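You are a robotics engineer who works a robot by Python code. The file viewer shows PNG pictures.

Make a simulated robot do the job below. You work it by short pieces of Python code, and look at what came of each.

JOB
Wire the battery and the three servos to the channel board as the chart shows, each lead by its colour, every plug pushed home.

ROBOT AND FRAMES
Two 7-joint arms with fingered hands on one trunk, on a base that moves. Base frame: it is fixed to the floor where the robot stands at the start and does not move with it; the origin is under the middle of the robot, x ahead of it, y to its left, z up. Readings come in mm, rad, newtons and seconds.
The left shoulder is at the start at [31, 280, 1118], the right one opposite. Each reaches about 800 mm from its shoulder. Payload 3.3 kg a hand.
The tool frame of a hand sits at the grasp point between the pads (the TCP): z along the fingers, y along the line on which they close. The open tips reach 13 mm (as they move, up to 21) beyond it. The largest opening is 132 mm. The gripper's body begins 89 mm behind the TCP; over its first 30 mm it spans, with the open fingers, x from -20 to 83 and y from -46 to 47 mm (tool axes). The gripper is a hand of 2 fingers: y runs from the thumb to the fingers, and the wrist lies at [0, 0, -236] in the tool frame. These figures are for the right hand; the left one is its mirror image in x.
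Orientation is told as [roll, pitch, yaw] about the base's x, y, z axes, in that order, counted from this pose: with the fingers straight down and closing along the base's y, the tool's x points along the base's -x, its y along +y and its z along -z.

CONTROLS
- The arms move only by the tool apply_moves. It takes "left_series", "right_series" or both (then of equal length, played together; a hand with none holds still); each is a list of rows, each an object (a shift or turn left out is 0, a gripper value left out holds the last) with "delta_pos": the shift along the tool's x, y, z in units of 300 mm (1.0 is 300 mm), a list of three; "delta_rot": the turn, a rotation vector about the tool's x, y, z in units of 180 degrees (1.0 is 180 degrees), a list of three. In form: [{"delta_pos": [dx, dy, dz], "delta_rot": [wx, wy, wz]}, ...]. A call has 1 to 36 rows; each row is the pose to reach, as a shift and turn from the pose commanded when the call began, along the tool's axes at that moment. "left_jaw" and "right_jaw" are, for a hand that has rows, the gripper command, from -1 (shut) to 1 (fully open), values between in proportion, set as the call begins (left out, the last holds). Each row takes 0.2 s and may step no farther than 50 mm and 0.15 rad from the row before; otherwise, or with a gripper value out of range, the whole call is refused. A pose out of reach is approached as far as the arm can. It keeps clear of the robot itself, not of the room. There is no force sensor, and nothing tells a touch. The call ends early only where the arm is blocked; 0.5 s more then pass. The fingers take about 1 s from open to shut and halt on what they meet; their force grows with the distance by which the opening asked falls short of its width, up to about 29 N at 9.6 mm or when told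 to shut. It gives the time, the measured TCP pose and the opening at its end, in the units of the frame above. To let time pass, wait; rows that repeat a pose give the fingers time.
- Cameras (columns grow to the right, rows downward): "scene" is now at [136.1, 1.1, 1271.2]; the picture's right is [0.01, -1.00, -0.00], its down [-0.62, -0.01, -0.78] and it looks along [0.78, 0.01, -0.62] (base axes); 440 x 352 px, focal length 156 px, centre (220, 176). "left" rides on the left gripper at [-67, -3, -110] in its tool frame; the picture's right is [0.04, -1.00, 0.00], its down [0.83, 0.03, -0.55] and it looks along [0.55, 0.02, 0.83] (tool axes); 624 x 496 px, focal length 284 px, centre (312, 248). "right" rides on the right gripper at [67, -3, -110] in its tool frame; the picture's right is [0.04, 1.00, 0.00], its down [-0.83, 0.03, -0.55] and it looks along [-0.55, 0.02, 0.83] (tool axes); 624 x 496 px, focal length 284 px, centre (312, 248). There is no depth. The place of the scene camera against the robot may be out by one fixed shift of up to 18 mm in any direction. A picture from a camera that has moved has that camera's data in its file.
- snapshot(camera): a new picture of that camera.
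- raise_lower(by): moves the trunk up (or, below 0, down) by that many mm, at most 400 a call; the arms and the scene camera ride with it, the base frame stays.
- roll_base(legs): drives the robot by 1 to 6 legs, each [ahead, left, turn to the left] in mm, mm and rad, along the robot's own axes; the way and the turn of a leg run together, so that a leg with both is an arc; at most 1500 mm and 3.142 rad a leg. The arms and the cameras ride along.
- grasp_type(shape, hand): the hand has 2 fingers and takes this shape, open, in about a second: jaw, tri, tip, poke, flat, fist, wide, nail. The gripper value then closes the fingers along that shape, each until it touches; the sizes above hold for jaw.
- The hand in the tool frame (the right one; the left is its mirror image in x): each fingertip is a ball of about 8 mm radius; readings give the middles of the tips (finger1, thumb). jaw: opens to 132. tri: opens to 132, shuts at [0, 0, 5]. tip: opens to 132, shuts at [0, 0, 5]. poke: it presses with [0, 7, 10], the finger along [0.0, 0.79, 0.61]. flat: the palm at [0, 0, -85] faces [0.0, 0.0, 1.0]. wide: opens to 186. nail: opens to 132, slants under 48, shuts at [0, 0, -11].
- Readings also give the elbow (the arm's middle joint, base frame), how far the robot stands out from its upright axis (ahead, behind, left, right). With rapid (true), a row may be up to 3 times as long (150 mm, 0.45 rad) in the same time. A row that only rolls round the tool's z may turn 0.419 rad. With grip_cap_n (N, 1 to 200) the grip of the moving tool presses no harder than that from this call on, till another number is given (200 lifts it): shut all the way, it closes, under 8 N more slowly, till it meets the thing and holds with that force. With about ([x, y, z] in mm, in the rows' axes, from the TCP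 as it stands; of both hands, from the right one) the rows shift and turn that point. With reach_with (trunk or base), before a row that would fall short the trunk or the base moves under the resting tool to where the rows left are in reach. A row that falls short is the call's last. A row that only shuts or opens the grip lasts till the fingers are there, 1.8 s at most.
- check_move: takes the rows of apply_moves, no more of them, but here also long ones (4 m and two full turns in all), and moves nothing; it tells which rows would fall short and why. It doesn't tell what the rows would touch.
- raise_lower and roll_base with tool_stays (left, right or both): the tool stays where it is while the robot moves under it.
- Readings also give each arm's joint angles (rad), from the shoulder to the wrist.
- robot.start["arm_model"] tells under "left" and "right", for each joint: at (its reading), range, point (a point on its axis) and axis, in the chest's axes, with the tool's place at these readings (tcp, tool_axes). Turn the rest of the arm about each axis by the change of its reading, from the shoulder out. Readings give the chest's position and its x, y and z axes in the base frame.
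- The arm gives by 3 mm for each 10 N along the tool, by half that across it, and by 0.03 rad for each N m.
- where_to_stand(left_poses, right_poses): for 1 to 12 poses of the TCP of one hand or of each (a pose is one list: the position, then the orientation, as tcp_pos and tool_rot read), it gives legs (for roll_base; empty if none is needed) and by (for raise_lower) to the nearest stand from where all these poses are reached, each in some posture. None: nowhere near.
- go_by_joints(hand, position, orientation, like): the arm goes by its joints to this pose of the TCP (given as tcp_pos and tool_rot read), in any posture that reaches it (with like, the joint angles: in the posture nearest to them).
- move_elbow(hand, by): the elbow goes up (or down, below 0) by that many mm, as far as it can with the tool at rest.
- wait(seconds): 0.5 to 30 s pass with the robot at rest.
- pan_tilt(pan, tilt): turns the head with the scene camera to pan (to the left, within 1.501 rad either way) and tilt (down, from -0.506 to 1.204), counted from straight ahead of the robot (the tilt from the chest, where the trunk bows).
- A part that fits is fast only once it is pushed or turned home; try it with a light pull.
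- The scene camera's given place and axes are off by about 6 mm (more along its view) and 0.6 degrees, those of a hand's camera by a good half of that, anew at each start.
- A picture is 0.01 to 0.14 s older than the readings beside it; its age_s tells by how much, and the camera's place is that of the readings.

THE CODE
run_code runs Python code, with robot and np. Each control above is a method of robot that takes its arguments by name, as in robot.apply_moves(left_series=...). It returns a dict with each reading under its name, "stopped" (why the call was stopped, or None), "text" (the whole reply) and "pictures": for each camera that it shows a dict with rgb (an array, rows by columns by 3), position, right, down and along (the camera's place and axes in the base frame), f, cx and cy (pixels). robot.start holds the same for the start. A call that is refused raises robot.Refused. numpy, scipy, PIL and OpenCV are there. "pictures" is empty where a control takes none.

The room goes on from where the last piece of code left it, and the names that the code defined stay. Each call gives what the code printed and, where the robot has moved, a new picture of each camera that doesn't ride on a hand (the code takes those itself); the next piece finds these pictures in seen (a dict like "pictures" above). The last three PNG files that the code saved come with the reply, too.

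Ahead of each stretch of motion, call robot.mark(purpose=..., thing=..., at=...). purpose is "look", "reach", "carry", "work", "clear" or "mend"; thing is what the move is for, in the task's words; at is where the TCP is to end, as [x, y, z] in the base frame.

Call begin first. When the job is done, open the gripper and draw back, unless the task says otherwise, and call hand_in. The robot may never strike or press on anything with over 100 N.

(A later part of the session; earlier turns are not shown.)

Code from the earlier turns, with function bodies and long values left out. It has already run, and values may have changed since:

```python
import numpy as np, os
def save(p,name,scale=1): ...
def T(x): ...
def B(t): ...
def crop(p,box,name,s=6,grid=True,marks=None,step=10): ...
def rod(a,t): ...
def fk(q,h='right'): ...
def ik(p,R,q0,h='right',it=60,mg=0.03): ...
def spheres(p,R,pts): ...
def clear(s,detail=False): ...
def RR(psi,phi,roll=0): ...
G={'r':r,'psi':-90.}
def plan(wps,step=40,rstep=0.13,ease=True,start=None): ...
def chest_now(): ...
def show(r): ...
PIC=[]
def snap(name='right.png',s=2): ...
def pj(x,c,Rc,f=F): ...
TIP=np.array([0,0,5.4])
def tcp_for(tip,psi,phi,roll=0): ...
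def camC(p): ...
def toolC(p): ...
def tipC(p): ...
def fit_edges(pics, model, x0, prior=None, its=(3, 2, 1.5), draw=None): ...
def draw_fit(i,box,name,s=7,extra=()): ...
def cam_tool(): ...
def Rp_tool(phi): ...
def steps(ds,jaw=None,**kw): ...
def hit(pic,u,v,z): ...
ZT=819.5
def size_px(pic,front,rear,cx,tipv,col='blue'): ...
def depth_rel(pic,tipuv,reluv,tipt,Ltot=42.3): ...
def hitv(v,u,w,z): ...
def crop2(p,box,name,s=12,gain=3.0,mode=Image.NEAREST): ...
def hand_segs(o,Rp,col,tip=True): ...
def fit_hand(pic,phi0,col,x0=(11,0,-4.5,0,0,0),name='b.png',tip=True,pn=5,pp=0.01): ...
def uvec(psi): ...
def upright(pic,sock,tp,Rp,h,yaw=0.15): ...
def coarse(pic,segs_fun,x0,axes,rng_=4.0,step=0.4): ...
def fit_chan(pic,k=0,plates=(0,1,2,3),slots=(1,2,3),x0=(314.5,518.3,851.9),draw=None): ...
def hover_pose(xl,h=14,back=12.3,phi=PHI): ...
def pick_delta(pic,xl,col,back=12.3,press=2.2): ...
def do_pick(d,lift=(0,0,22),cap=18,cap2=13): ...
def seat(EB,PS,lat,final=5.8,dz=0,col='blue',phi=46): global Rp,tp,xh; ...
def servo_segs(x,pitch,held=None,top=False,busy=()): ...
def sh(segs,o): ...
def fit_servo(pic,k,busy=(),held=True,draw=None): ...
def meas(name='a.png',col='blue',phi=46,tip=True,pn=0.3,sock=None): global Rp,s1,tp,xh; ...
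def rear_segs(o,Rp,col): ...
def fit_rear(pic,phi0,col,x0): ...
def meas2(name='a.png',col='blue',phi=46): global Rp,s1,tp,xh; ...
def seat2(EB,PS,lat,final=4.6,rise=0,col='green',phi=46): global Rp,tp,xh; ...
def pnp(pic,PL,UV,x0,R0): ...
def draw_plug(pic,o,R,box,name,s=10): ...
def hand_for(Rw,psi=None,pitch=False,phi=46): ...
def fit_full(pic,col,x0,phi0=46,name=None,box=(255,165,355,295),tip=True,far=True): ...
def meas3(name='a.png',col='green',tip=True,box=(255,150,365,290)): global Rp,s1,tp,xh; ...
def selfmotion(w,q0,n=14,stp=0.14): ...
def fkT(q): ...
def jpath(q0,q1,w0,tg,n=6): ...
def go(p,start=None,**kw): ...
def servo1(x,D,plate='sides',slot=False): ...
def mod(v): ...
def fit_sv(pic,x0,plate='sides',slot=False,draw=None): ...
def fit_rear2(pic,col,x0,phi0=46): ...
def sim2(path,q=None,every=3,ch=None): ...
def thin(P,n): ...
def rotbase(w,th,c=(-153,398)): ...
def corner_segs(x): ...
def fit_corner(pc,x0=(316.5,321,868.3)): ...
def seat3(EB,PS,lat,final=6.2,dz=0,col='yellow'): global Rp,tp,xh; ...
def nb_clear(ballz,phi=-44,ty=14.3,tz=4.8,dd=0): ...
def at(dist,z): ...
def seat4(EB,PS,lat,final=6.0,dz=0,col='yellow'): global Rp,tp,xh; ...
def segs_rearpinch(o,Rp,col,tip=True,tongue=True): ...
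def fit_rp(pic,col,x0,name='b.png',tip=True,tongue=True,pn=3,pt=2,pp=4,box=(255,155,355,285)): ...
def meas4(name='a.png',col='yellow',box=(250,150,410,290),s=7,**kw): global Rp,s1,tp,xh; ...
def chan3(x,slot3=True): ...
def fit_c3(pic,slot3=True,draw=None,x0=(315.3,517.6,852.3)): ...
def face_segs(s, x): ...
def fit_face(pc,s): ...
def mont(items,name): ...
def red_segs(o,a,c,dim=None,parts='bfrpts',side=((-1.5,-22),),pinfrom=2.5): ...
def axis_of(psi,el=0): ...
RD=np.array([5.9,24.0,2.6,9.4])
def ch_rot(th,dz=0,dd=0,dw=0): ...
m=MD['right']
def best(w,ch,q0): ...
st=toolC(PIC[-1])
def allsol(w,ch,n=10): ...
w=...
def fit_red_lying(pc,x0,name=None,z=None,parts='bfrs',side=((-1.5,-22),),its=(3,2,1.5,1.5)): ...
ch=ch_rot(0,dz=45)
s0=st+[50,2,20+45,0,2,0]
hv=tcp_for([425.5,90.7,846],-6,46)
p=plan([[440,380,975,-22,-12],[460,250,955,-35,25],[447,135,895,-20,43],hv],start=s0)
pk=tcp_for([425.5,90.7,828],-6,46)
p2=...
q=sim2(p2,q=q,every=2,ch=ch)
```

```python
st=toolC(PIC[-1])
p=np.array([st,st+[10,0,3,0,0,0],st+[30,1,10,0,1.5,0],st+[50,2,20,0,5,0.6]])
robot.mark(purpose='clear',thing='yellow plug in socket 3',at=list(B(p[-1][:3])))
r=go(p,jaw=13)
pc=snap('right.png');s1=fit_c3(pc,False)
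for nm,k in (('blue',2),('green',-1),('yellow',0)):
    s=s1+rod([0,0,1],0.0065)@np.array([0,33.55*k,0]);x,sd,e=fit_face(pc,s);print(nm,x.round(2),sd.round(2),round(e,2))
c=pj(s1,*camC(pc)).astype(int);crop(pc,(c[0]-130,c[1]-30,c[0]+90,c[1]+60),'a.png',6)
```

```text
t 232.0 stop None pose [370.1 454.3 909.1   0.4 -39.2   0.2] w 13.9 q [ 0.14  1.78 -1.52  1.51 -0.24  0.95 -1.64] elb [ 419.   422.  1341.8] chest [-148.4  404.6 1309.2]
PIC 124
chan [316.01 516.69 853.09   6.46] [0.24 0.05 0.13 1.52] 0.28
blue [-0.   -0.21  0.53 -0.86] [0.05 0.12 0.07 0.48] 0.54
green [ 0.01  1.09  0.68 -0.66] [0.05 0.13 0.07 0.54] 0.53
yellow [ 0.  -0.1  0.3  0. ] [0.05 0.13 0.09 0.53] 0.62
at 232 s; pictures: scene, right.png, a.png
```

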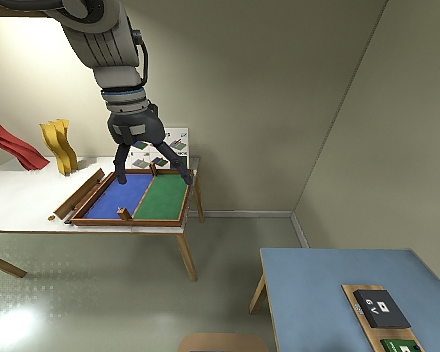

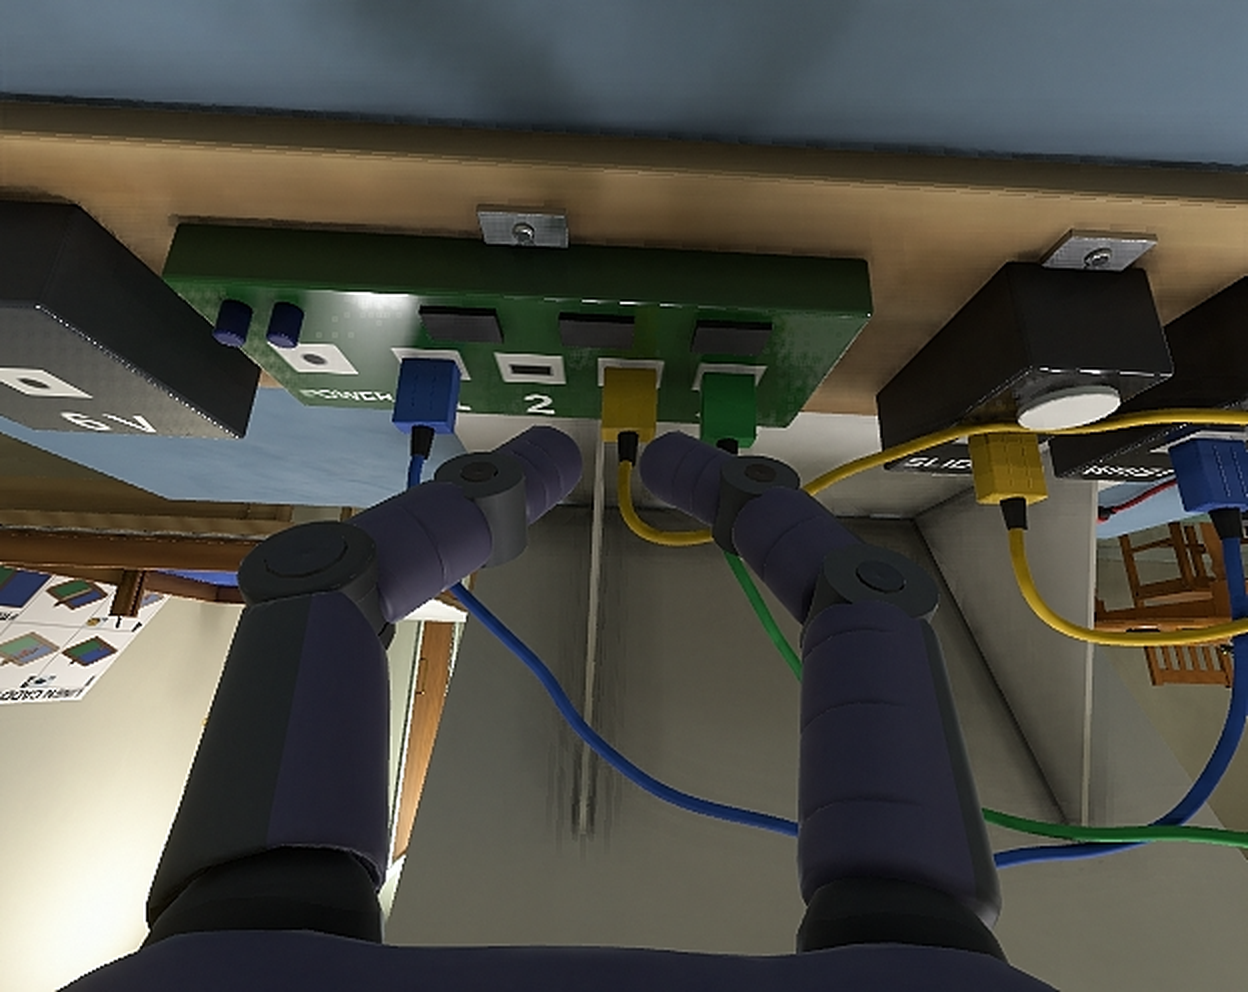

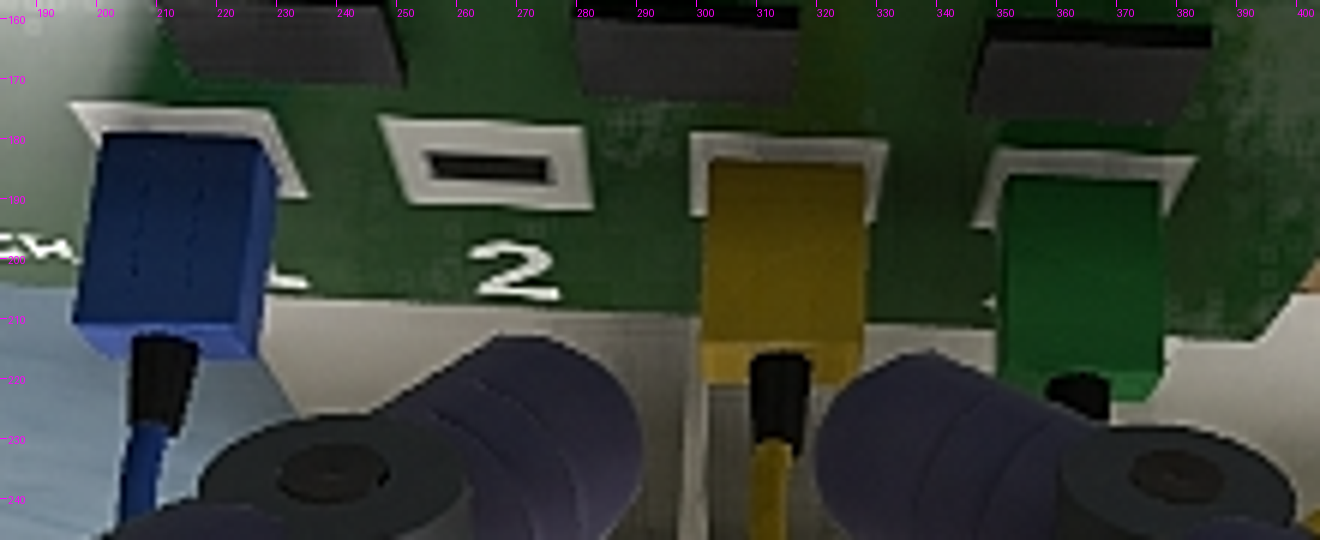

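```python
def famq(w,ch,seed):
    cp,C=ch;pc=C.T@(np.array(w[:3])-cp);R=RR(*w[3:]);Rc=C.T@R;out=[]
    q,e=ik(pc,Rc,np.array(seed,float),mg=0)
    if e>2e-3: return []
    for sg in (1,-1):
        qq=q.copy();prev=None;l=[]
        for i in range(20):
            x,Rx,pts,axs=fk(qq);mg=np.minimum(qq-m['rng'][:,0],m['rng'][:,1]-qq).min();pw=pts@C.T+cp;cl=clear(spheres(w[:3],R,pw),True)['chart'];l.append((round(float(mg),2),cl,qq.round(2),pw[3].round()))
            J=np.vstack([np.cross(axs,x-pts).T/300,axs.T]);nv=np.linalg.svd(J)[2][-1];nv=nv*(sg if prev is None else np.sign(nv@prev));prev=nv
            qq,e=ik(pc,Rc,qq+0.2*nv,mg=0)
            if e>2e-3: break
        out=l if sg==1 else l[:0:-1]+out
    return out
for dz in (0,45,100):
  for ps in (0,-20):
    for nm,s in (('bat',[315,646.5,866+22]),('pow',[315,557.7,852+22])):
        f_=famq(tcp_for(s,ps,-44),ch_rot(0,dz=dz),[0.3,1.6,-1.2,1.4,-0.5,0.9,-1.6])
        print(dz,ps,nm,max(f_,key=lambda o:o[0]) if f_ else None)
for o in famq(tcp_for([315,646.5,888],0,-44),ch_rot(0,dz=45),[0.3,1.6,-1.2,1.4,-0.5,0.9,-1.6]): print(o)
```

```text
0 0 bat (0.57, (136, 2), array([ 1.17,  1.3 , -1.95,  1.13, -0.89,  0.97, -1.68]), array([ 405.,  513., 1259.]))
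0 0 pow (0.77, (143, 2), array([ 0.81,  1.51, -1.76,  1.38, -0.7 ,  0.88, -1.68]), array([ 421.,  451., 1274.]))
0 -20 bat (1.03, (145, 2), array([ 0.33,  1.54, -1.2 ,  1.45, -0.42,  0.79, -1.16]), array([ 422.,  444., 1279.]))
0 -20 pow (0.92, (151, 1), array([ 0.32,  1.65, -1.61,  1.57,  0.04,  0.79, -1.1 ]), array([ 424.,  424., 1302.]))
45 0 bat (0.65, (163, 3), array([ 0.98,  1.18, -1.91,  0.95, -0.75,  1.04, -1.67]), array([ 390.,  530., 1270.]))
45 0 pow (0.86, (172, 2), array([ 0.6 ,  1.37, -1.65,  1.2 , -0.6 ,  0.92, -1.68]), array([ 411.,  469., 1283.]))
45 -20 bat (1.09, (174, 2), array([ 0.42,  1.4 , -1.35,  1.28, -0.38,  0.81, -1.2 ]), array([ 414.,  459., 1287.]))
45 -20 pow (1.07, (181, 2), array([ 0.01,  1.49, -1.32,  1.4 ,  0.05,  0.8 , -1.12]), array([ 420.,  430., 1303.]))
100 0 bat (0.58, (168, 4), array([ 0.79,  0.97, -1.93,  0.61, -0.54,  1.2 , -1.59]), array([ 355.,  549., 1270.]))
100 0 pow (0.87, (191, 4), array([ 0.52,  1.17, -1.7 ,  0.91, -0.48,  1.02, -1.67]), array([ 388.,  489., 1285.]))
100 -20 bat (0.98, (195, 17), array([ 0.46,  1.22, -1.51,  1.02, -0.26,  0.89, -1.19]), array([ 394.,  480., 1295.]))
100 -20 pow (1.1, (194, 17), array([ 0.03,  1.28, -1.3 ,  1.13, -0.04,  0.87, -1.21]), array([ 403.,  434., 1300.]))
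(0.0, (72, 5), array([ 0.82,  0.7 , -2.25,  0.03, -1.37,  1.71, -2.35]), array([ 301.,  583., 1178.]))
(0.0, (72, 5), array([ 0.82,  0.7 , -2.25,  0.03, -1.37,  1.71, -2.35]), array([ 301.,  583., 1178.]))
(0.0, (72, 5), array([ 0.82,  0.7 , -2.25,  0.03, -1.37,  1.71, -2.35]), array([ 301.,  583., 1178.]))
(0.0, (72, 5), array([ 0.82,  0.7 , -2.25,  0.03, -1.37,  1.71, -2.35]), array([ 301.,  583., 1178.]))
(0.0, (72, 5), array([ 0.82,  0.7 , -2.25,  0.03, -1.37,  1.71, -2.35]), array([ 301.,  583., 1178.]))
(0.0, (72, 5), array([ 0.82,  0.7 , -2.25,  0.03, -1.37,  1.71, -2.35]), array([ 301.,  583., 1178.]))
(0.0, (72, 5), array([ 0.82,  0.7 , -2.25,  0.03, -1.37,  1.71, -2.35]), array([ 301.,  583., 1178.]))
(0.0, (72, 5), array([ 0.82,  0.7 , -2.25,  0.03, -1.37,  1.71, -2.35]), array([ 301.,  583., 1178.]))
(0.0, (72, 5), array([ 0.82,  0.7 , -2.25,  0.03, -1.37,  1.71, -2.35]), array([ 301.,  583., 1178.]))
(0.0, (72, 5), array([ 0.82,  0.7 , -2.25,  0.03, -1.37,  1.71, -2.35]), array([ 301.,  583., 1178.]))
(0.0, (72, 5), array([ 0.82,  0.7 , -2.25,  0.03, -1.37,  1.71, -2.35]), array([ 301.,  583., 1178.]))
(0.0, (72, 5), array([ 0.82,  0.7 , -2.25,  0.03, -1.37,  1.71, -2.35]), array([ 301.,  583., 1178.]))
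(0.0, (72, 5), array([ 0.82,  0.7 , -2.25,  0.03, -1.37,  1.71, -2.35]), array([ 301.,  583., 1178.]))
(0.0, (71, 5), array([ 0.82,  0.7 , -2.26,  0.03, -1.37,  1.71, -2.35]), array([ 301.,  583., 1178.]))
(0.08, (84, 4), array([ 0.85,  0.74, -2.15,  0.11, -1.39,  1.58, -2.36]), array([ 309.,  586., 1190.]))
(0.07, (95, 4), array([ 0.88,  0.79, -2.03,  0.18, -1.4 ,  1.44, -2.36]), array([ 319.,  586., 1200.]))
(0.07, (106, 4), array([ 0.89,  0.83, -1.91,  0.26, -1.4 ,  1.31, -2.35]), array([ 329.,  583., 1210.]))
(0.08, (116, 4), array([ 0.89,  0.89, -1.79,  0.34, -1.39,  1.19, -2.32]), array([ 339.,  577., 1219.]))
(0.1, (126, 4), array([ 0.88,  0.94, -1.69,  0.44, -1.36,  1.09, -2.26]), array([ 350.,  569., 1227.]))
(0.16, (136, 4), array([ 0.86,  1.  , -1.62,  0.55, -1.31,  1.02, -2.18]), array([ 361.,  558., 1234.]))
(0.25, (143, 3), array([ 0.85,  1.05, -1.61,  0.66, -1.22,  1.  , -2.08]), array([ 370.,  549., 1242.]))
(0.35, (149, 3), array([ 0.87,  1.1 , -1.65,  0.76, -1.11,  1.  , -1.97]), array([ 377.,  541., 1250.]))
(0.47, (154, 3), array([ 0.9 ,  1.13, -1.72,  0.84, -0.99,  1.01, -1.87]), array([ 383.,  536., 1257.]))
(0.59, (159, 3), array([ 0.94,  1.16, -1.81,  0.9 , -0.87,  1.02, -1.76]), array([ 387.,  532., 1264.]))
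(0.65, (163, 3), array([ 0.98,  1.18, -1.91,  0.95, -0.75,  1.04, -1.67]), array([ 390.,  530., 1270.]))
(0.55, (167, 3), array([ 1.04,  1.19, -2.02,  0.99, -0.63,  1.05, -1.57]), array([ 392.,  530., 1276.]))
(0.44, (170, 3), array([ 1.09,  1.2 , -2.13,  1.03, -0.51,  1.06, -1.48]), array([ 393.,  530., 1281.]))
(0.33, (172, 2), array([ 1.14,  1.2 , -2.24,  1.05, -0.38,  1.06, -1.39]), array([ 394.,  530., 1285.]))
(0.22, (173, 2), array([ 1.19,  1.2 , -2.35,  1.07, -0.25,  1.07, -1.29]), array([ 395.,  532., 1288.]))
(0.12, (174, 2), array([ 1.23,  1.19, -2.45,  1.08, -0.12,  1.07, -1.2 ]), array([ 394.,  534., 1291.]))
(0.02, (175, 2), array([ 1.26,  1.17, -2.54,  1.08,  0.02,  1.07, -1.1 ]), array([ 393.,  537., 1292.]))
(0.0, (175, 2), array([ 1.26,  1.17, -2.56,  1.08,  0.05,  1.07, -1.08]), array([ 393.,  537., 1292.]))
(0.0, (175, 2), array([ 1.26,  1.17, -2.56,  1.08,  0.05,  1.07, -1.08]), array([ 393.,  537., 1292.]))
(0.0, (175, 2), array([ 1.26,  1.17, -2.56,  1.08,  0.05,  1.07, -1.08]), array([ 393.,  537., 1292.]))
(0.0, (175, 2), array([ 1.26,  1.17, -2.56,  1.08,  0.05,  1.07, -1.08]), array([ 393.,  537., 1292.]))
(0.0, (175, 2), array([ 1.26,  1.17, -2.56,  1.08,  0.05,  1.07, -1.08]), array([ 393.,  537., 1292.]))
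(0.0, (175, 2), array([ 1.26,  1.17, -2.56,  1.08,  0.05,  1.07, -1.08]), array([ 393.,  537., 1292.]))
(0.0, (175, 2), array([ 1.26,  1.17, -2.56,  1.08,  0.05,  1.07, -1.08]), array([ 393.,  537., 1292.]))
(0.0, (175, 2), array([ 1.26,  1.17, -2.56,  1.08,  0.05,  1.07, -1.08]), array([ 393.,  537., 1292.]))
at 232 s; pictures: none, as the robot has not moved
```

```python
for dz in (45,70):
  ch=ch_rot(0,dz=dz);print('dz',dz)
  s0=toolC(PIC[-1])+[0,0,dz,0,0,0]
  p=plan([[445,380,975+(dz-45),-22,-12],[465,250,960,-35,25],[450,135,895,-20,43],hv],start=s0);q=sim2(p,every=0,ch=ch)
  q=sim2([pk],q=q,ch=ch)
  p2=plan([pk+[8,0,35,-4,-1,0],[485,90,960,-28,39],[530,100,1080,-42,32],[530,250,1080,-48,28],[510,480,1020,-45,15],[420,610,955,-30,-15],[325,643,915,-20,-44]],start=pk);q=sim2(p2,q=q,every=2,ch=ch);print(len(p2))
```

```text
dz 45
worst margin 0.43 clear (19, 'board', 15)
0 [422.  91. 832.  -6.  46.   0.] [-0.61  0.74 -2.01  1.09  0.87 -1.23 -1.42] err 0.0 mg 0.54 board (17, 15)
worst margin 0.54 clear (17, 'board', 0)
0 [431.  91. 869. -10.  45.   0.] [-0.6   0.87 -2.09  1.3   1.05 -1.24 -1.5 ] err 0.0 mg 0.41 chart (28, 11)
2 [471.  90. 935. -24.  41.   0.] [-0.68  1.22 -2.    1.62  0.99 -0.99 -1.32] err 0.001 mg 0.47 chart (74, 11)
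4 [ 503.   91. 1005.  -33.   37.    0.] [-0.73  1.47 -2.09  1.73  0.99 -0.71 -1.09] err 0.0 mg 0.42 wall (82, 16)
6 [ 529.   98. 1078.  -41.   33.    0.] [-0.8   1.62 -2.25  1.7   1.12 -0.43 -0.87] err 0.001 mg 0.32 wall (48, 16)
8 [ 530.  171. 1080.  -47.   30.    0.] [-0.56  1.97 -2.13  1.9   0.73 -0.21 -0.84] err 0.0 mg 0.44 wall (42, 16)
10 [ 530.  248. 1080.  -48.   28.    0.] [-0.48  2.21 -1.85  2.03  0.37 -0.11 -0.77] err 0.0 mg 0.35 wall (39, 16)
12 [ 528.  325. 1071.  -48.   25.    0.] [-0.39  2.33 -1.57  2.06  0.06 -0.03 -0.67] err 0.001 mg 0.24 wall (37, 16)
14 [ 522.  399. 1049.  -47.   21.    0.] [-0.22  2.29 -1.29  2.03 -0.3   0.04 -0.61] err 0.0 mg 0.27 wall (37, 16)
16 [ 511.  472. 1023.  -45.   16.    0.] [-0.07  2.15 -1.06  1.92 -0.59  0.09 -0.62] err 0.0 mg 0.42 wall (37, 16)
18 [486. 539. 996. -41.   6.   0.] [-0.    2.01 -0.94  1.83 -0.66  0.15 -0.71] err 0.0 mg 0.56 wall (44, 16)
20 [446. 589. 970. -34.  -7.   0.] [ 0.04  1.88 -0.91  1.74 -0.6   0.27 -0.86] err 0.0 mg 0.69 wall (58, 16)
22 [404. 619. 947. -28. -20.   0.] [ 0.06  1.75 -0.92  1.63 -0.51  0.43 -1.  ] err 0.0 mg 0.82 wall (74, 11)
24 [360. 638. 927. -23. -34.   0.] [ 0.08  1.59 -0.92  1.47 -0.5   0.64 -1.15] err 0.0 mg 0.97 wall (70, 11)
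26 [325. 643. 915. -20. -44.   0.] [ 0.13  1.45 -0.95  1.33 -0.53  0.8  -1.27] err 0.0 mg 0.94 board (58, 17)
worst margin 0.24 clear (28, 'chart', 0)
27
dz 70
worst margin 0.48 clear (19, 'board', 15)
0 [422.  91. 832.  -6.  46.   0.] [-0.6   0.69 -1.95  0.98  0.69 -1.17 -1.31] err 0.0 mg 0.55 board (17, 15)
worst margin 0.55 clear (17, 'board', 0)
0 [431.  91. 869. -10.  45.   0.] [-0.58  0.84 -2.02  1.22  0.85 -1.21 -1.37] err 0.001 mg 0.54 chart (28, 11)
2 [471.  90. 935. -24.  41.   0.] [-0.64  1.18 -1.97  1.55  0.85 -0.99 -1.23] err 0.001 mg 0.51 chart (74, 11)
4 [ 503.   91. 1005.  -33.   37.    0.] [-0.69  1.44 -2.05  1.68  0.88 -0.73 -1.04] err 0.0 mg 0.46 wall (82, 16)
6 [ 529.   98. 1078.  -41.   33.    0.] [-0.75  1.61 -2.19  1.69  1.02 -0.45 -0.86] err 0.0 mg 0.38 wall (48, 16)
8 [ 530.  171. 1080.  -47.   30.    0.] [-0.54  1.92 -2.07  1.88  0.66 -0.25 -0.82] err 0.001 mg 0.5 wall (42, 16)
10 [ 530.  248. 1080.  -48.   28.    0.] [-0.44  2.15 -1.8   2.01  0.28 -0.16 -0.75] err 0.0 mg 0.41 wall (39, 16)
12 [ 528.  325. 1071.  -48.   25.    0.] [-0.33  2.25 -1.53  2.04 -0.04 -0.08 -0.67] err 0.001 mg 0.32 wall (37, 16)
14 [ 522.  399. 1049.  -47.   21.    0.] [-0.18  2.2  -1.27  1.99 -0.37 -0.02 -0.62] err 0.0 mg 0.37 wall (37, 16)
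16 [ 511.  472. 1023.  -45.   16.    0.] [-0.09  2.06 -1.05  1.88 -0.6   0.04 -0.63] err 0.001 mg 0.5 wall (37, 16)
18 [486. 539. 996. -41.   6.   0.] [-0.04  1.93 -0.92  1.78 -0.65  0.11 -0.73] err 0.0 mg 0.64 wall (44, 16)
20 [446. 589. 970. -34.  -7.   0.] [-0.    1.8  -0.88  1.69 -0.59  0.23 -0.89] err 0.0 mg 0.76 wall (58, 16)
22 [404. 619. 947. -28. -20.   0.] [ 0.02  1.67 -0.88  1.56 -0.53  0.41 -1.04] err 0.0 mg 0.9 wall (74, 11)
24 [360. 638. 927. -23. -34.   0.] [ 0.07  1.49 -0.88  1.37 -0.56  0.62 -1.22] err 0.001 mg 0.9 wall (70, 11)
26 [325. 643. 915. -20. -44.   0.] [ 0.18  1.36 -0.98  1.21 -0.6   0.81 -1.36] err 0.0 mg 0.87 board (58, 17)
worst margin 0.32 clear (28, 'chart', 0)
27
at 232 s; pictures: none, as the robot has not moved
```

```python
dz=50;ch=ch_rot(0,dz=dz)
s0=toolC(PIC[-1])+[0,0,dz,0,0,0]
hv=tcp_for([425.5,90.7,848],-6,46)
WP=[[445,380,975,-22,-12],[480,250,960,-32,20],[490,125,920,-22,38],[450,94,873,-10,45],hv]
GC=np.array([[316,179,900],[317,180,950],[325,190,995],[345,220,1025],[360,260,1030],[355,300,1030],[335,370,1000],[316,417,930],[316,250,900],[316,255,970],[316,290,1020],[316,380,1035]],float)
def cab(path,q,ch):
    cp,C=ch;out=[]
    for w in path:
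        import io,contextlib
        with contextlib.redirect_stdout(io.StringIO()): q=sim2([w],q=q,ch=ch)
        S=spheres(w[:3],RR(*w[3:]),fk(q)[2]@C.T+cp);D=np.linalg.norm(S[:,None,:3]-GC[None],axis=2)-S[:,3:4];i,j=np.unravel_index(D.argmin(),D.shape)
        out.append((int(D.min()),int(i),int(j),clear(S,True)['chart'][0]))
    return out
p=plan(WP,start=s0);q=sim2(p,every=3,ch=ch);print(cab(np.vstack([p,pk]),G['r']['right_joint angles'],ch))
```

```text
0 [388. 445. 964.  -5. -34.   0.] [ 0.19  1.85 -1.65  1.56 -0.08  0.87 -1.51] err 0.0 mg 0.72 wall (29, 11)
3 [435. 397. 974. -19. -17.   0.] [ 0.2   2.   -1.88  1.73  0.17  0.55 -1.31] err 0.0 mg 0.57 wall (43, 16)
6 [465. 326. 971. -28.   3.   0.] [ 0.    2.   -1.98  1.92  0.35  0.06 -1.21] err 0.001 mg 0.56 wall (53, 16)
9 [483. 224. 955. -31.  24.   0.] [-0.33  1.75 -1.99  1.94  0.59 -0.5  -1.16] err 0.0 mg 0.57 wall (78, 16)
12 [488. 117. 913. -20.  40.   0.] [-0.61  1.24 -1.96  1.57  0.86 -0.95 -1.3 ] err 0.001 mg 0.54 chart (90, 11)
15 [422.  91. 852.  -6.  46.   0.] [-0.61  0.77 -2.06  1.14  0.98 -1.26 -1.48] err 0.0 mg 0.49 board (20, 18)
worst margin 0.48 clear (20, 'board', 15)
[(78, 17, 6, 211), (83, 17, 6, 211), (89, 17, 6, 211), (89, 17, 5, 211), (83, 17, 5, 211), (78, 17, 5, 211), (76, 17, 5, 211), (72, 17, 4, 203), (59, 14, 4, 181), (53, 13, 4, 158), (46, 13, 4, 137), (38, 12, 3, 115), (30, 12, 3, 90), (23, 12, 2, 57), (36, 13, 1, 36), (37, 13, 1, 26), (36, 15, 0, 28)]
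at 232 s; pictures: none, as the robot has not moved
```

```python
robot.mark(purpose='reach',thing='red lead, far plug',at=list(B(hv[:3])))
r=robot.raise_lower(by=50);G['r']=r;show(r)
pc=snap(None);s0=toolC(pc);print(s0.round(1))
p=plan(WP,start=s0);sim2(p,every=0)
r=go(p,jaw=23)
pc=snap('right.png');print(toolC(pc).round(1),tipC(pc).round(1))
print(clear(spheres(toolC(pc)[:3],RR(*toolC(pc)[3:]),fk(np.array(r['right_joint angles']))[2]@chest_now()[1].T+chest_now()[0]),True))
xl=fit_red_lying(pc,[437.5,90.5,-1],'a.png',side=((-1.5,-7),(-17,-22)))
```

```text
t 233.2 stop None pose [372.1 454.8 957.7   0.4 -39.2   0.1] w 13.9 q [-0.1   1.79 -1.38  1.52 -0.06  0.96 -1.54] elb [ 421.7  433.4 1396.1] chest [-148.7  403.8 1356. ]
PIC 125
[370.  455.3 958.    0.4 -39.4   0.1]
worst margin 0.46 clear (20, 'board', 15)
t 236.9 stop None pose [425.2  89.6 853.4  -5.9  46.2   0.1] w 23.3 q [-0.58  0.77 -2.14  1.15  0.94 -1.3  -1.4 ] elb [ 314.7  288.4 1178.4] chest [-149.3  402.8 1355.9]
PIC 126
[423.6  88.4 852.9  -5.7  46.4   0.2] [427.5  88.1 849.2]
{'chart': (30, 11), 'wall': (189, 16), 'table': (54, 17), 'board': (23, 18), 'chart2': (119, 17)}
red [437.72  90.67  -0.51] [0.05 0.1  0.38] 0.25
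at 237 s; pictures: scene, right.png, a.png
```

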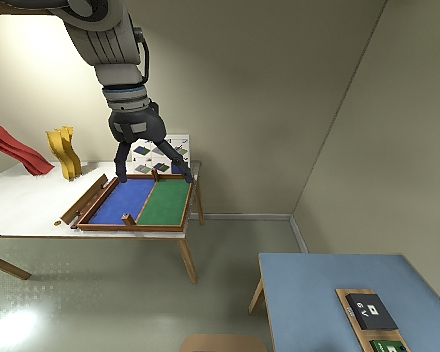

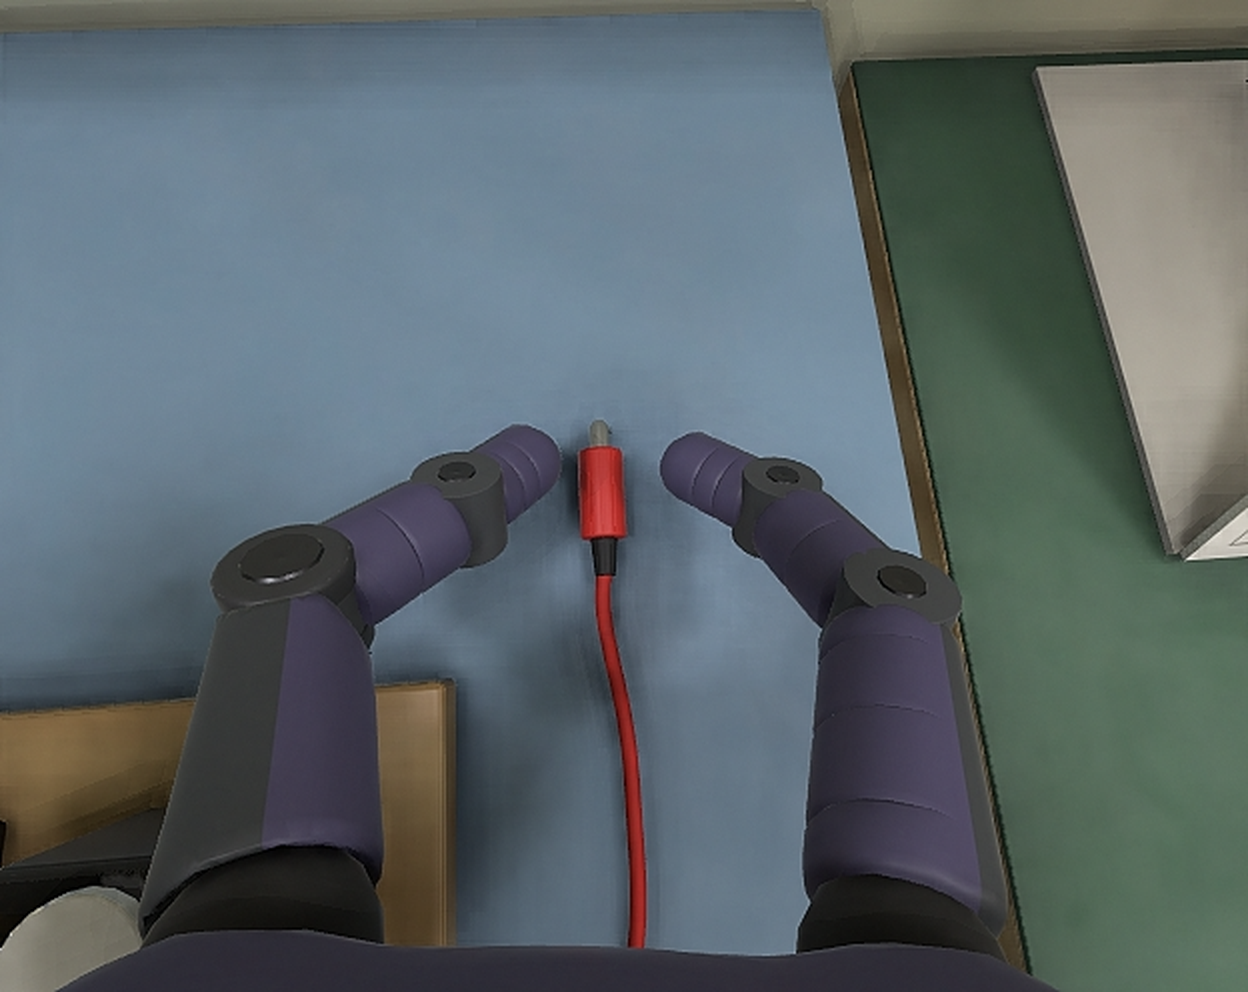

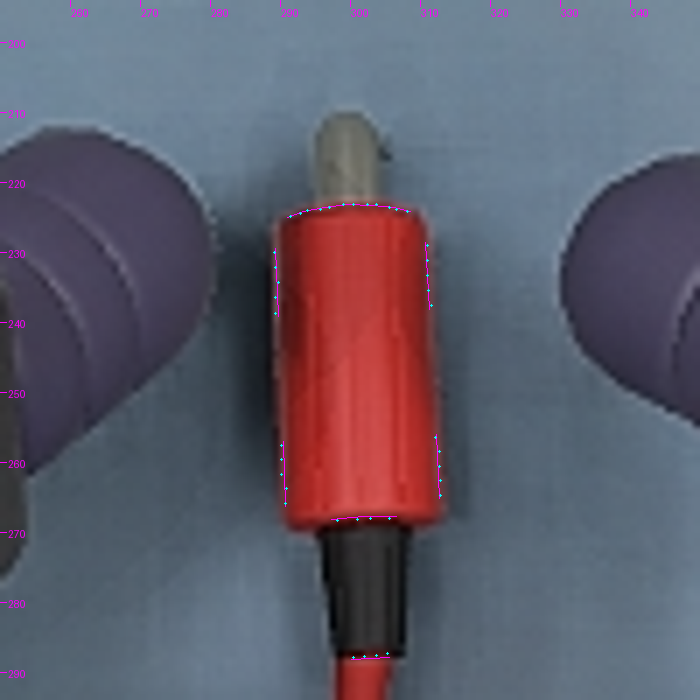

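```python
st=toolC(PIC[-1]);c=np.r_[xl[:2],0]-uvec(xl[2])*12.5
pk=tcp_for([c[0],c[1]-0.3,827.1],-3,46);print(pk-st)
p=np.array([st+(pk-st)*np.array([1,1,f,1,1,1]) for f in (0.45,0.8,1)])
robot.mark(purpose='reach',thing='red lead, far plug',at=list(B(pk[:3])))
r=go(p)
pc=snap(None);print(tipC(pc).round(2));crop(pc,(255,170,365,290),'a.png',7)
xl2=fit_red_lying(pc,xl,None,side=((-1.5,-7),(-17,-22)))
```

```text
[ -2.31   2.25 -22.04   2.66  -0.37  -0.24]
t 238.0 stop None pose [424.1  92.1 832.9  -3.1  46.2  -0. ] w 24.1 q [-0.59  0.71 -2.09  1.03  0.84 -1.25 -1.37] elb [ 301.1  277.9 1167.7] chest [-150.1  402.8 1356.7]
PIC 127
[425.86  92.91 829.35]
red [437.37  91.86  -0.49] [0.04 0.1  0.42] 0.29
at 238 s; pictures: scene, a.png
```

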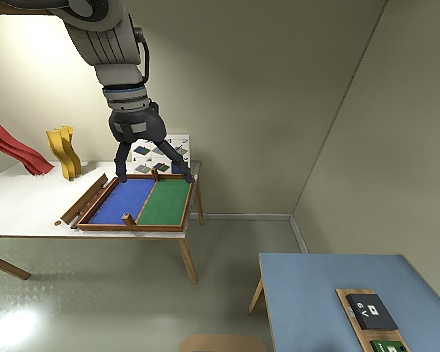

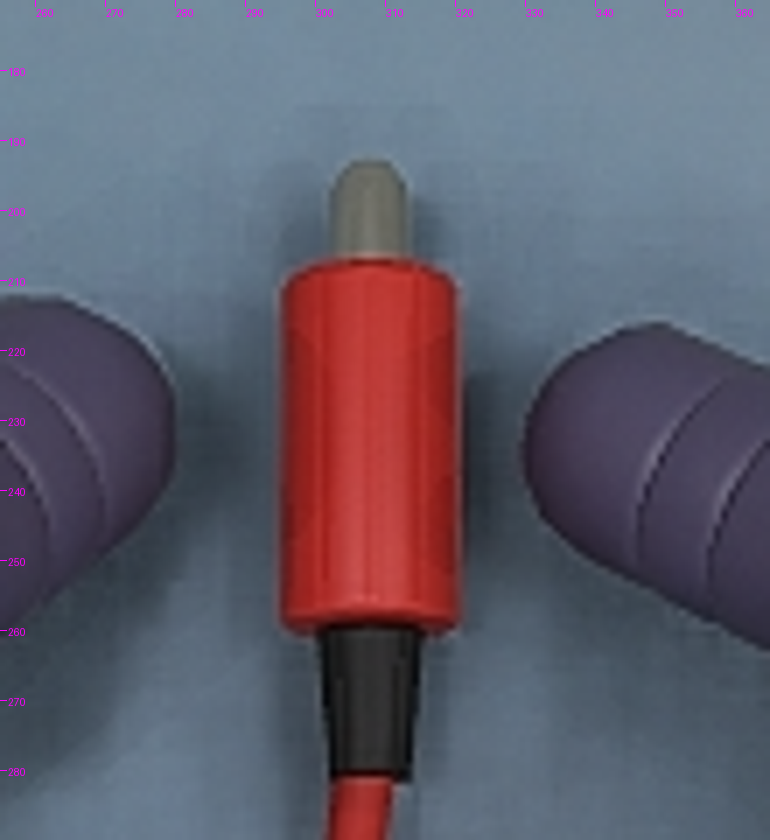

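```python
r=steps([[0,0,0],[0,0,0.4],[0,0,0.4]],jaw=0,grip_cap_n=16)
def fit_redhand(pc,x0,name='b.png',parts='bfrs',side=((-1.5,-5),(-19,-22.5)),pn=2,pp=5,box=(265,175,350,295),phi0=46):
    R0p=Rp_tool(phi0);x0=np.array(x0,float);cam=cam_tool()
    def pose(x): return TIP+R0p@x[:3],R0p@axis_of(x[3],x[4])
    x,sd,e=fit_edges([(pc,cam)],lambda x:[red_segs(*pose(x),cam[0],parts=parts,side=side)],x0,prior=lambda x:np.r_[(x[2]-x0[2])/pn,(x[4]-x0[4])/pp],its=(3,2,1.5,1.5))
    if name: draw_fit(0,box,name,7)
    o,a=pose(x);print('in hand',x.round(2),'sd',sd.round(2),'e',round(e,2));return o+a*RD[3],a,x
tp,ax,xr=fit_redhand(PIC[127],[11.6,-1,-3.9,2.5,0],name=None,side=((-1.5,-22),))
pc=snap(None);print(tipC(pc).round(2));tp,ax,xr=fit_redhand(pc,[11.6,0,-3.9,1,0])
```

```text
t 239.1 stop None pose [422.3  92.4 834.4  -2.9  46.2   0.4] w 4.4 q [-0.59  0.71 -2.1   1.03  0.84 -1.26 -1.36] elb [ 300.1  277.4 1170.1] chest [-150.6  403.5 1356.1]
in hand [10.96 -0.45 -2.64  2.55 -1.44] sd [0.24 0.07 0.46 0.3  1.21] e 0.27
PIC 128
[425.97  93.34 829.22]
in hand [12.27  3.33 -4.55  4.83  3.22] sd [0.18 0.1  0.35 0.4  1.34] e 0.23
at 239 s; pictures: scene, b.png
```

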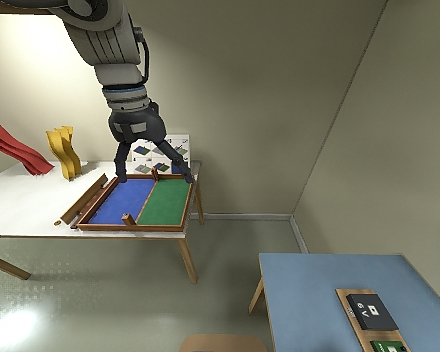

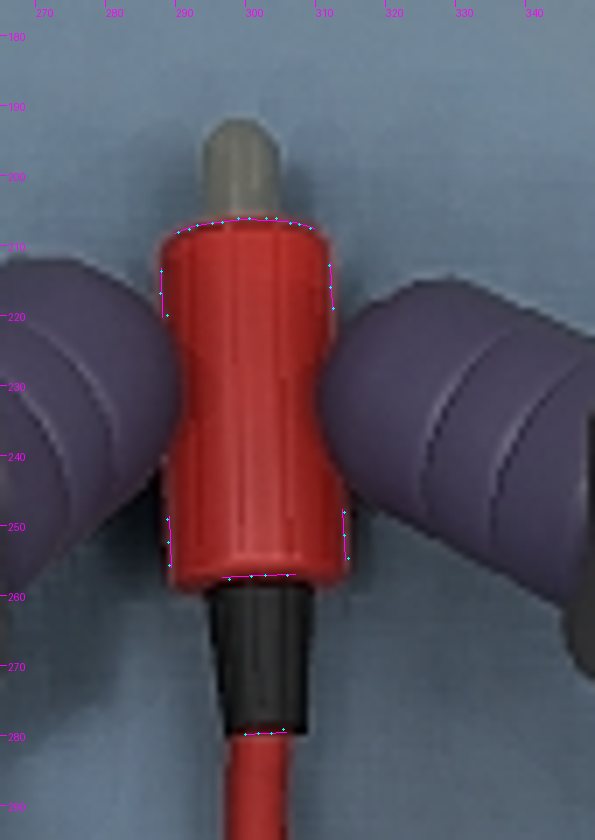

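```python
print(G['r']['right_fingertips'])
robot.mark(purpose='carry',thing='red lead, first plug to the battery',at=list(B(tcp_for([315,646.5,895],-20,-44)[:3])))
r=steps([[0,0,2],[0,0,7],[1,0,15],[3,0,25]],grip_cap_n=12)
pc=snap(None);print(tipC(pc).round(2));tp,ax,xr=fit_redhand(pc,[12,0.5,-3.9,2,0])
```

```text
[[-0.3, 9.7, 6.1], [-0.2, -14.5, 6.6]]
t 240.4 stop None pose [425.9  93.3 854.3  -3.3  45.8  -0.1] w 6.8 q [-0.57  0.75 -2.2   1.13  0.97 -1.31 -1.42] elb [ 310.8  288.4 1172.2] chest [-149.6  401.8 1356.2]
PIC 129
[429.35  93.12 849.84]
in hand [11.89  2.86 -4.72  3.29  5.03] sd [0.15 0.09 0.33 0.38 1.32] e 0.28
at 240 s; pictures: scene, b.png
```

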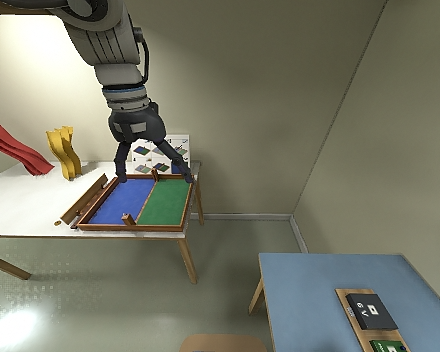

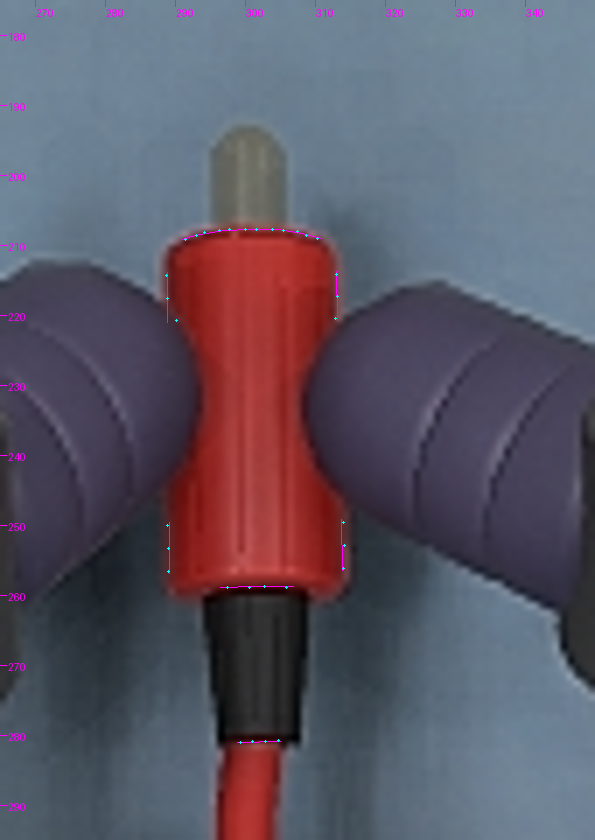

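```python
st=toolC(PIC[-1])
p=plan([[445,92,890,-13,44],[488,90,965,-28,39],[528,100,1075,-42,32],[532,170,1090,-47,30]],start=st,step=35);sim2(p,every=0);print(len(p))
r=go(p)
pc=snap('right.png');tp,ax,xr=fit_redhand(pc,xr)
```

```text
worst margin 0.32 clear (31, 'chart', 0)
10
t 242.9 stop None pose [ 532.4  172.4 1089.6  -46.8   30.4   -0.2] w 0.0 q [-0.71  1.95 -2.08  1.9   0.82 -0.22 -0.8 ] elb [ 404.6  469.9 1432. ] chest [-147.9  404.4 1355.6]
PIC 130
in hand [11.89  2.86 -4.72  3.29  5.03] sd [0. 0. 2. 0. 5.] e 0.0
at 243 s; pictures: scene, right.png, b.png
```

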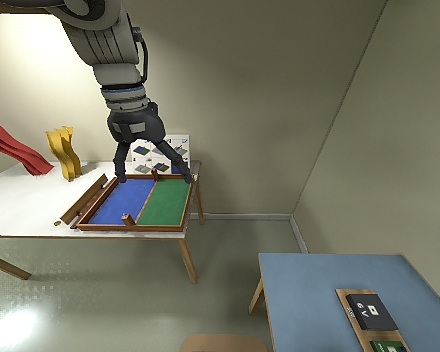

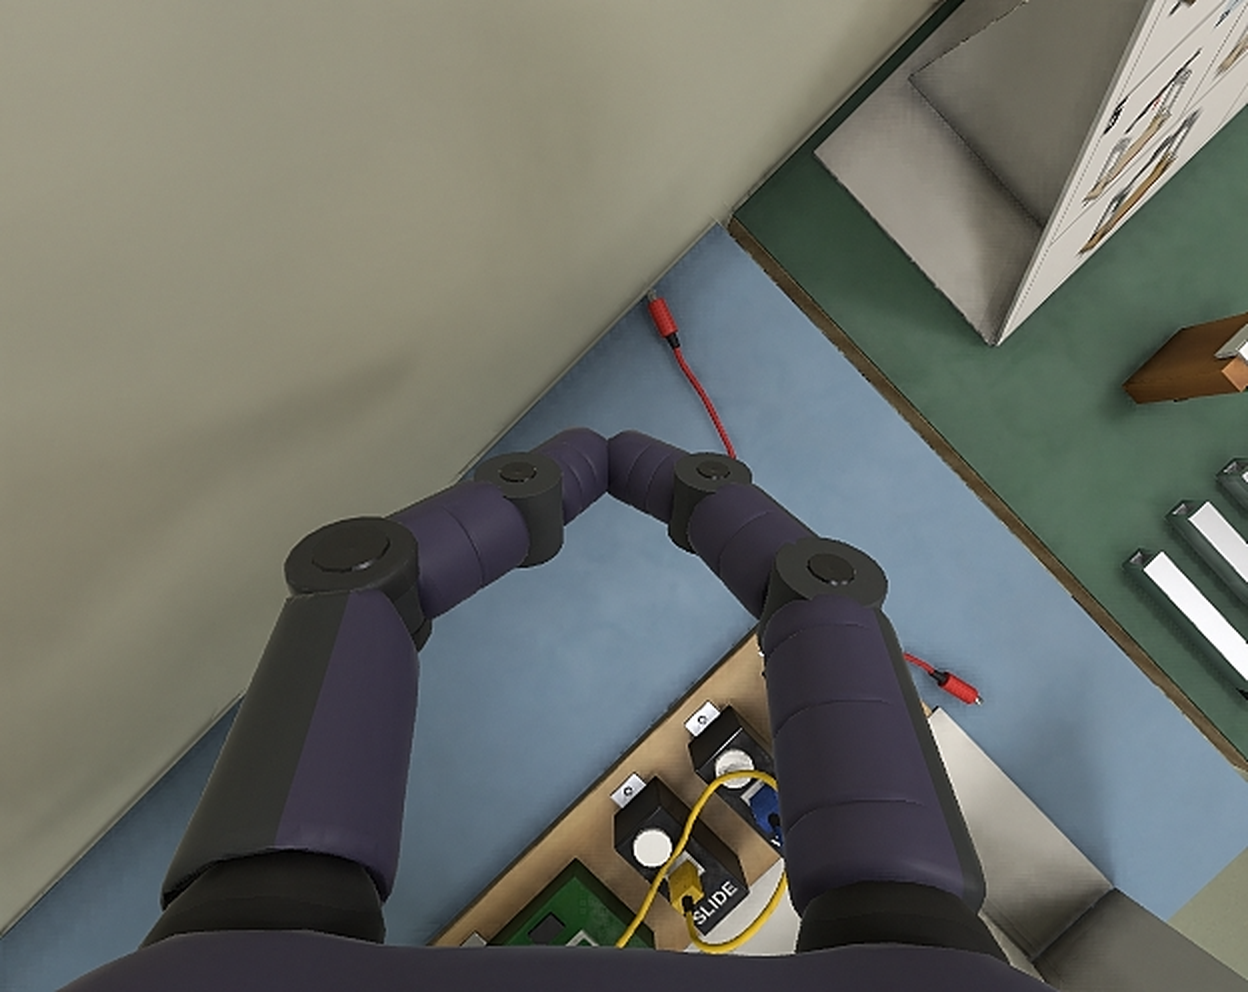

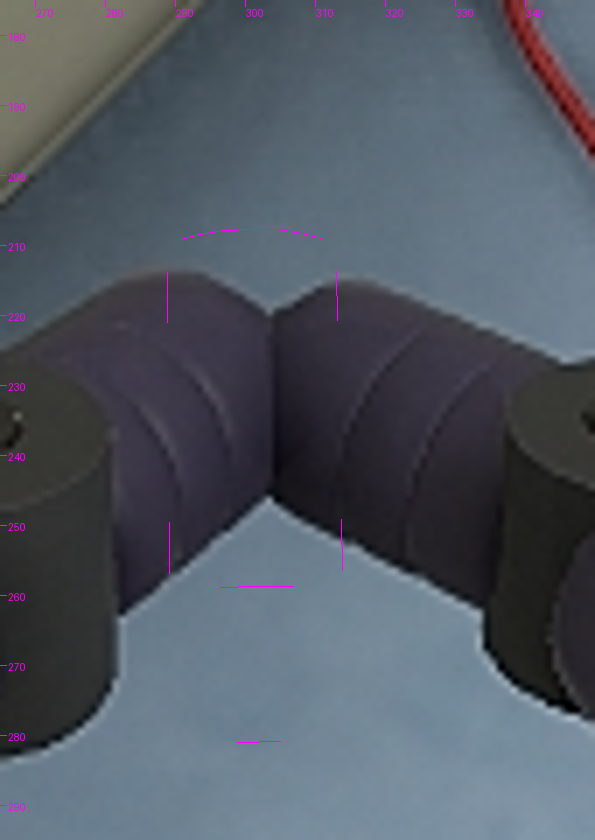

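```python
for i in range(11,20): print(i,PIC[i]['r']['right_shape'],PIC[i]['r']['right_width'],PIC[i]['r']['right_fingertips'])
mont([(PIC[14],(220,170,400,330),3),(PIC[15],(220,170,400,330),3),(PIC[16],(220,170,400,330),3)],'a.png')
pc=PIC[130]
for nm,(uf,ur) in {'far':((328.5,150),(336,168)),'near':((486,348),(473,340))}.items():
    A_=hit(pc,*uf,ZT+6);B_=hit(pc,*ur,ZT+6);ps=np.degrees(np.arctan2(*(A_-B_)[[1,0]]));print(nm,A_,B_,ps)
    fit_red_lying(pc,np.r_[A_[:2],ps],nm+'.png')
print([hit(pc,u,v,ZT).round(1) for u,v in ((360,111),(325,145),(250,220),(120,350))])
```

```text
11 nail 130.9 [[-0.2, 72.7, 6.0], [0.4, -73.9, 5.1]]
12 nail 42.3 [[0.7, 23.3, -11.1], [0.6, -28.5, -12.4]]
13 nail 42.3 [[0.7, 23.3, -11.1], [0.6, -28.5, -12.4]]
14 nail 22.6 [[0.2, 18.9, -11.5], [-0.6, -20.1, -11.8]]
15 nail 22.6 [[0.2, 18.9, -11.5], [-0.6, -20.1, -11.8]]
16 nail 14.3 [[-0.6, 14.2, -11.0], [-0.1, -16.0, -12.2]]
17 nail 14.3 [[0.0, 14.2, -12.2], [-0.1, -16.0, -12.2]]
18 nail 31.2 [[0.0, 23.2, -11.8], [0.1, -24.3, -11.0]]
19 jaw 30.4 [[0.0, 23.0, 4.8], [0.6, -23.8, 3.8]]
far [591.67  70.83 825.5 ] [567.2   80.26 825.5 ] -21.071262264346927
red [591.17  72.82 -18.  ] [0.13 0.18 0.79] 0.11
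near [236.5 102.1 825.5] [258.2  107.56 825.5 ] -165.87071392224314
red [ 237.09  102.69 -165.79] [0.15 0.18 0.83] 0.16
[array([600.4,   1.5, 819.5]), array([600.8,  68.1, 819.5]), array([599.7, 214.7, 819.5]), array([597.7, 475.4, 819.5])]
at 243 s; pictures: a.png, far.png, near.png
```

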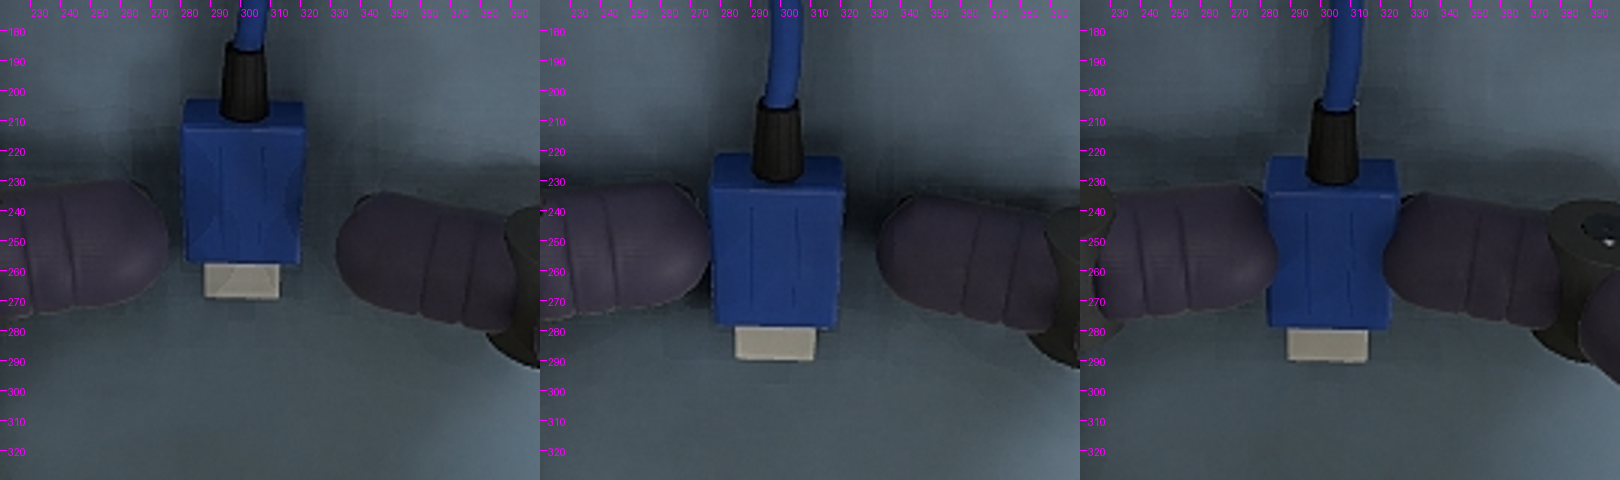

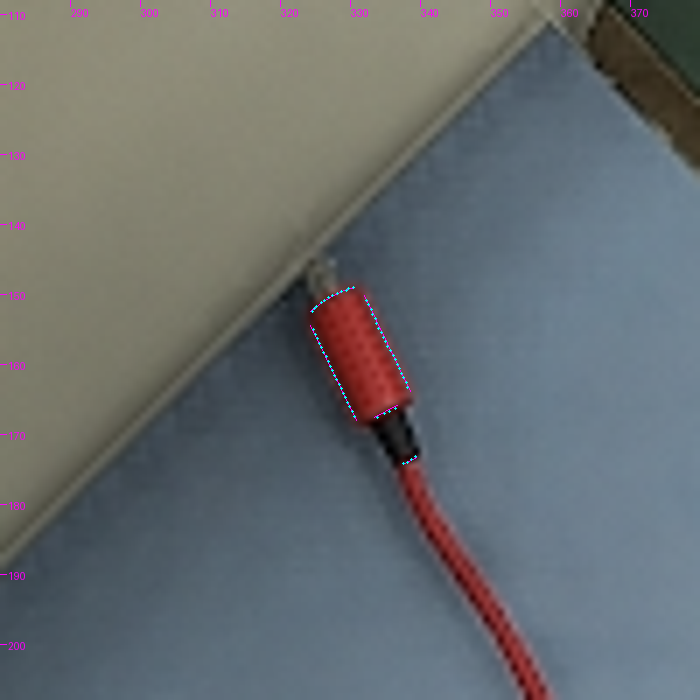

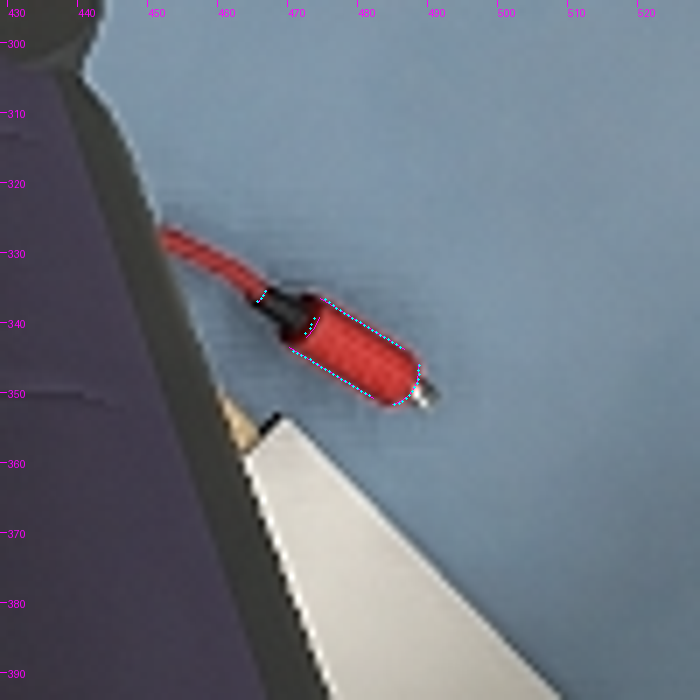

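```python
pl=robot.snapshot(camera='left')['pictures']['left']
def bright(p,g=0.55): return dict(rgb=(255*(np.asarray(p['rgb'])/255.)**g).astype(np.uint8))
mont([(bright(PIC[14]),(240,220,290,270),12),(bright(PIC[14]),(320,222,370,272),12)],'a.png')
mont([(bright(PIC[18]),(225,220,275,270),8),(bright(PIC[18]),(330,222,380,272),8),(bright(PIC[12]),(215,220,275,270),8)],'b.png')
save(pl,'c.png',2)
```

```text
at 243 s; pictures: tmp_.png, b.png, c.png
```

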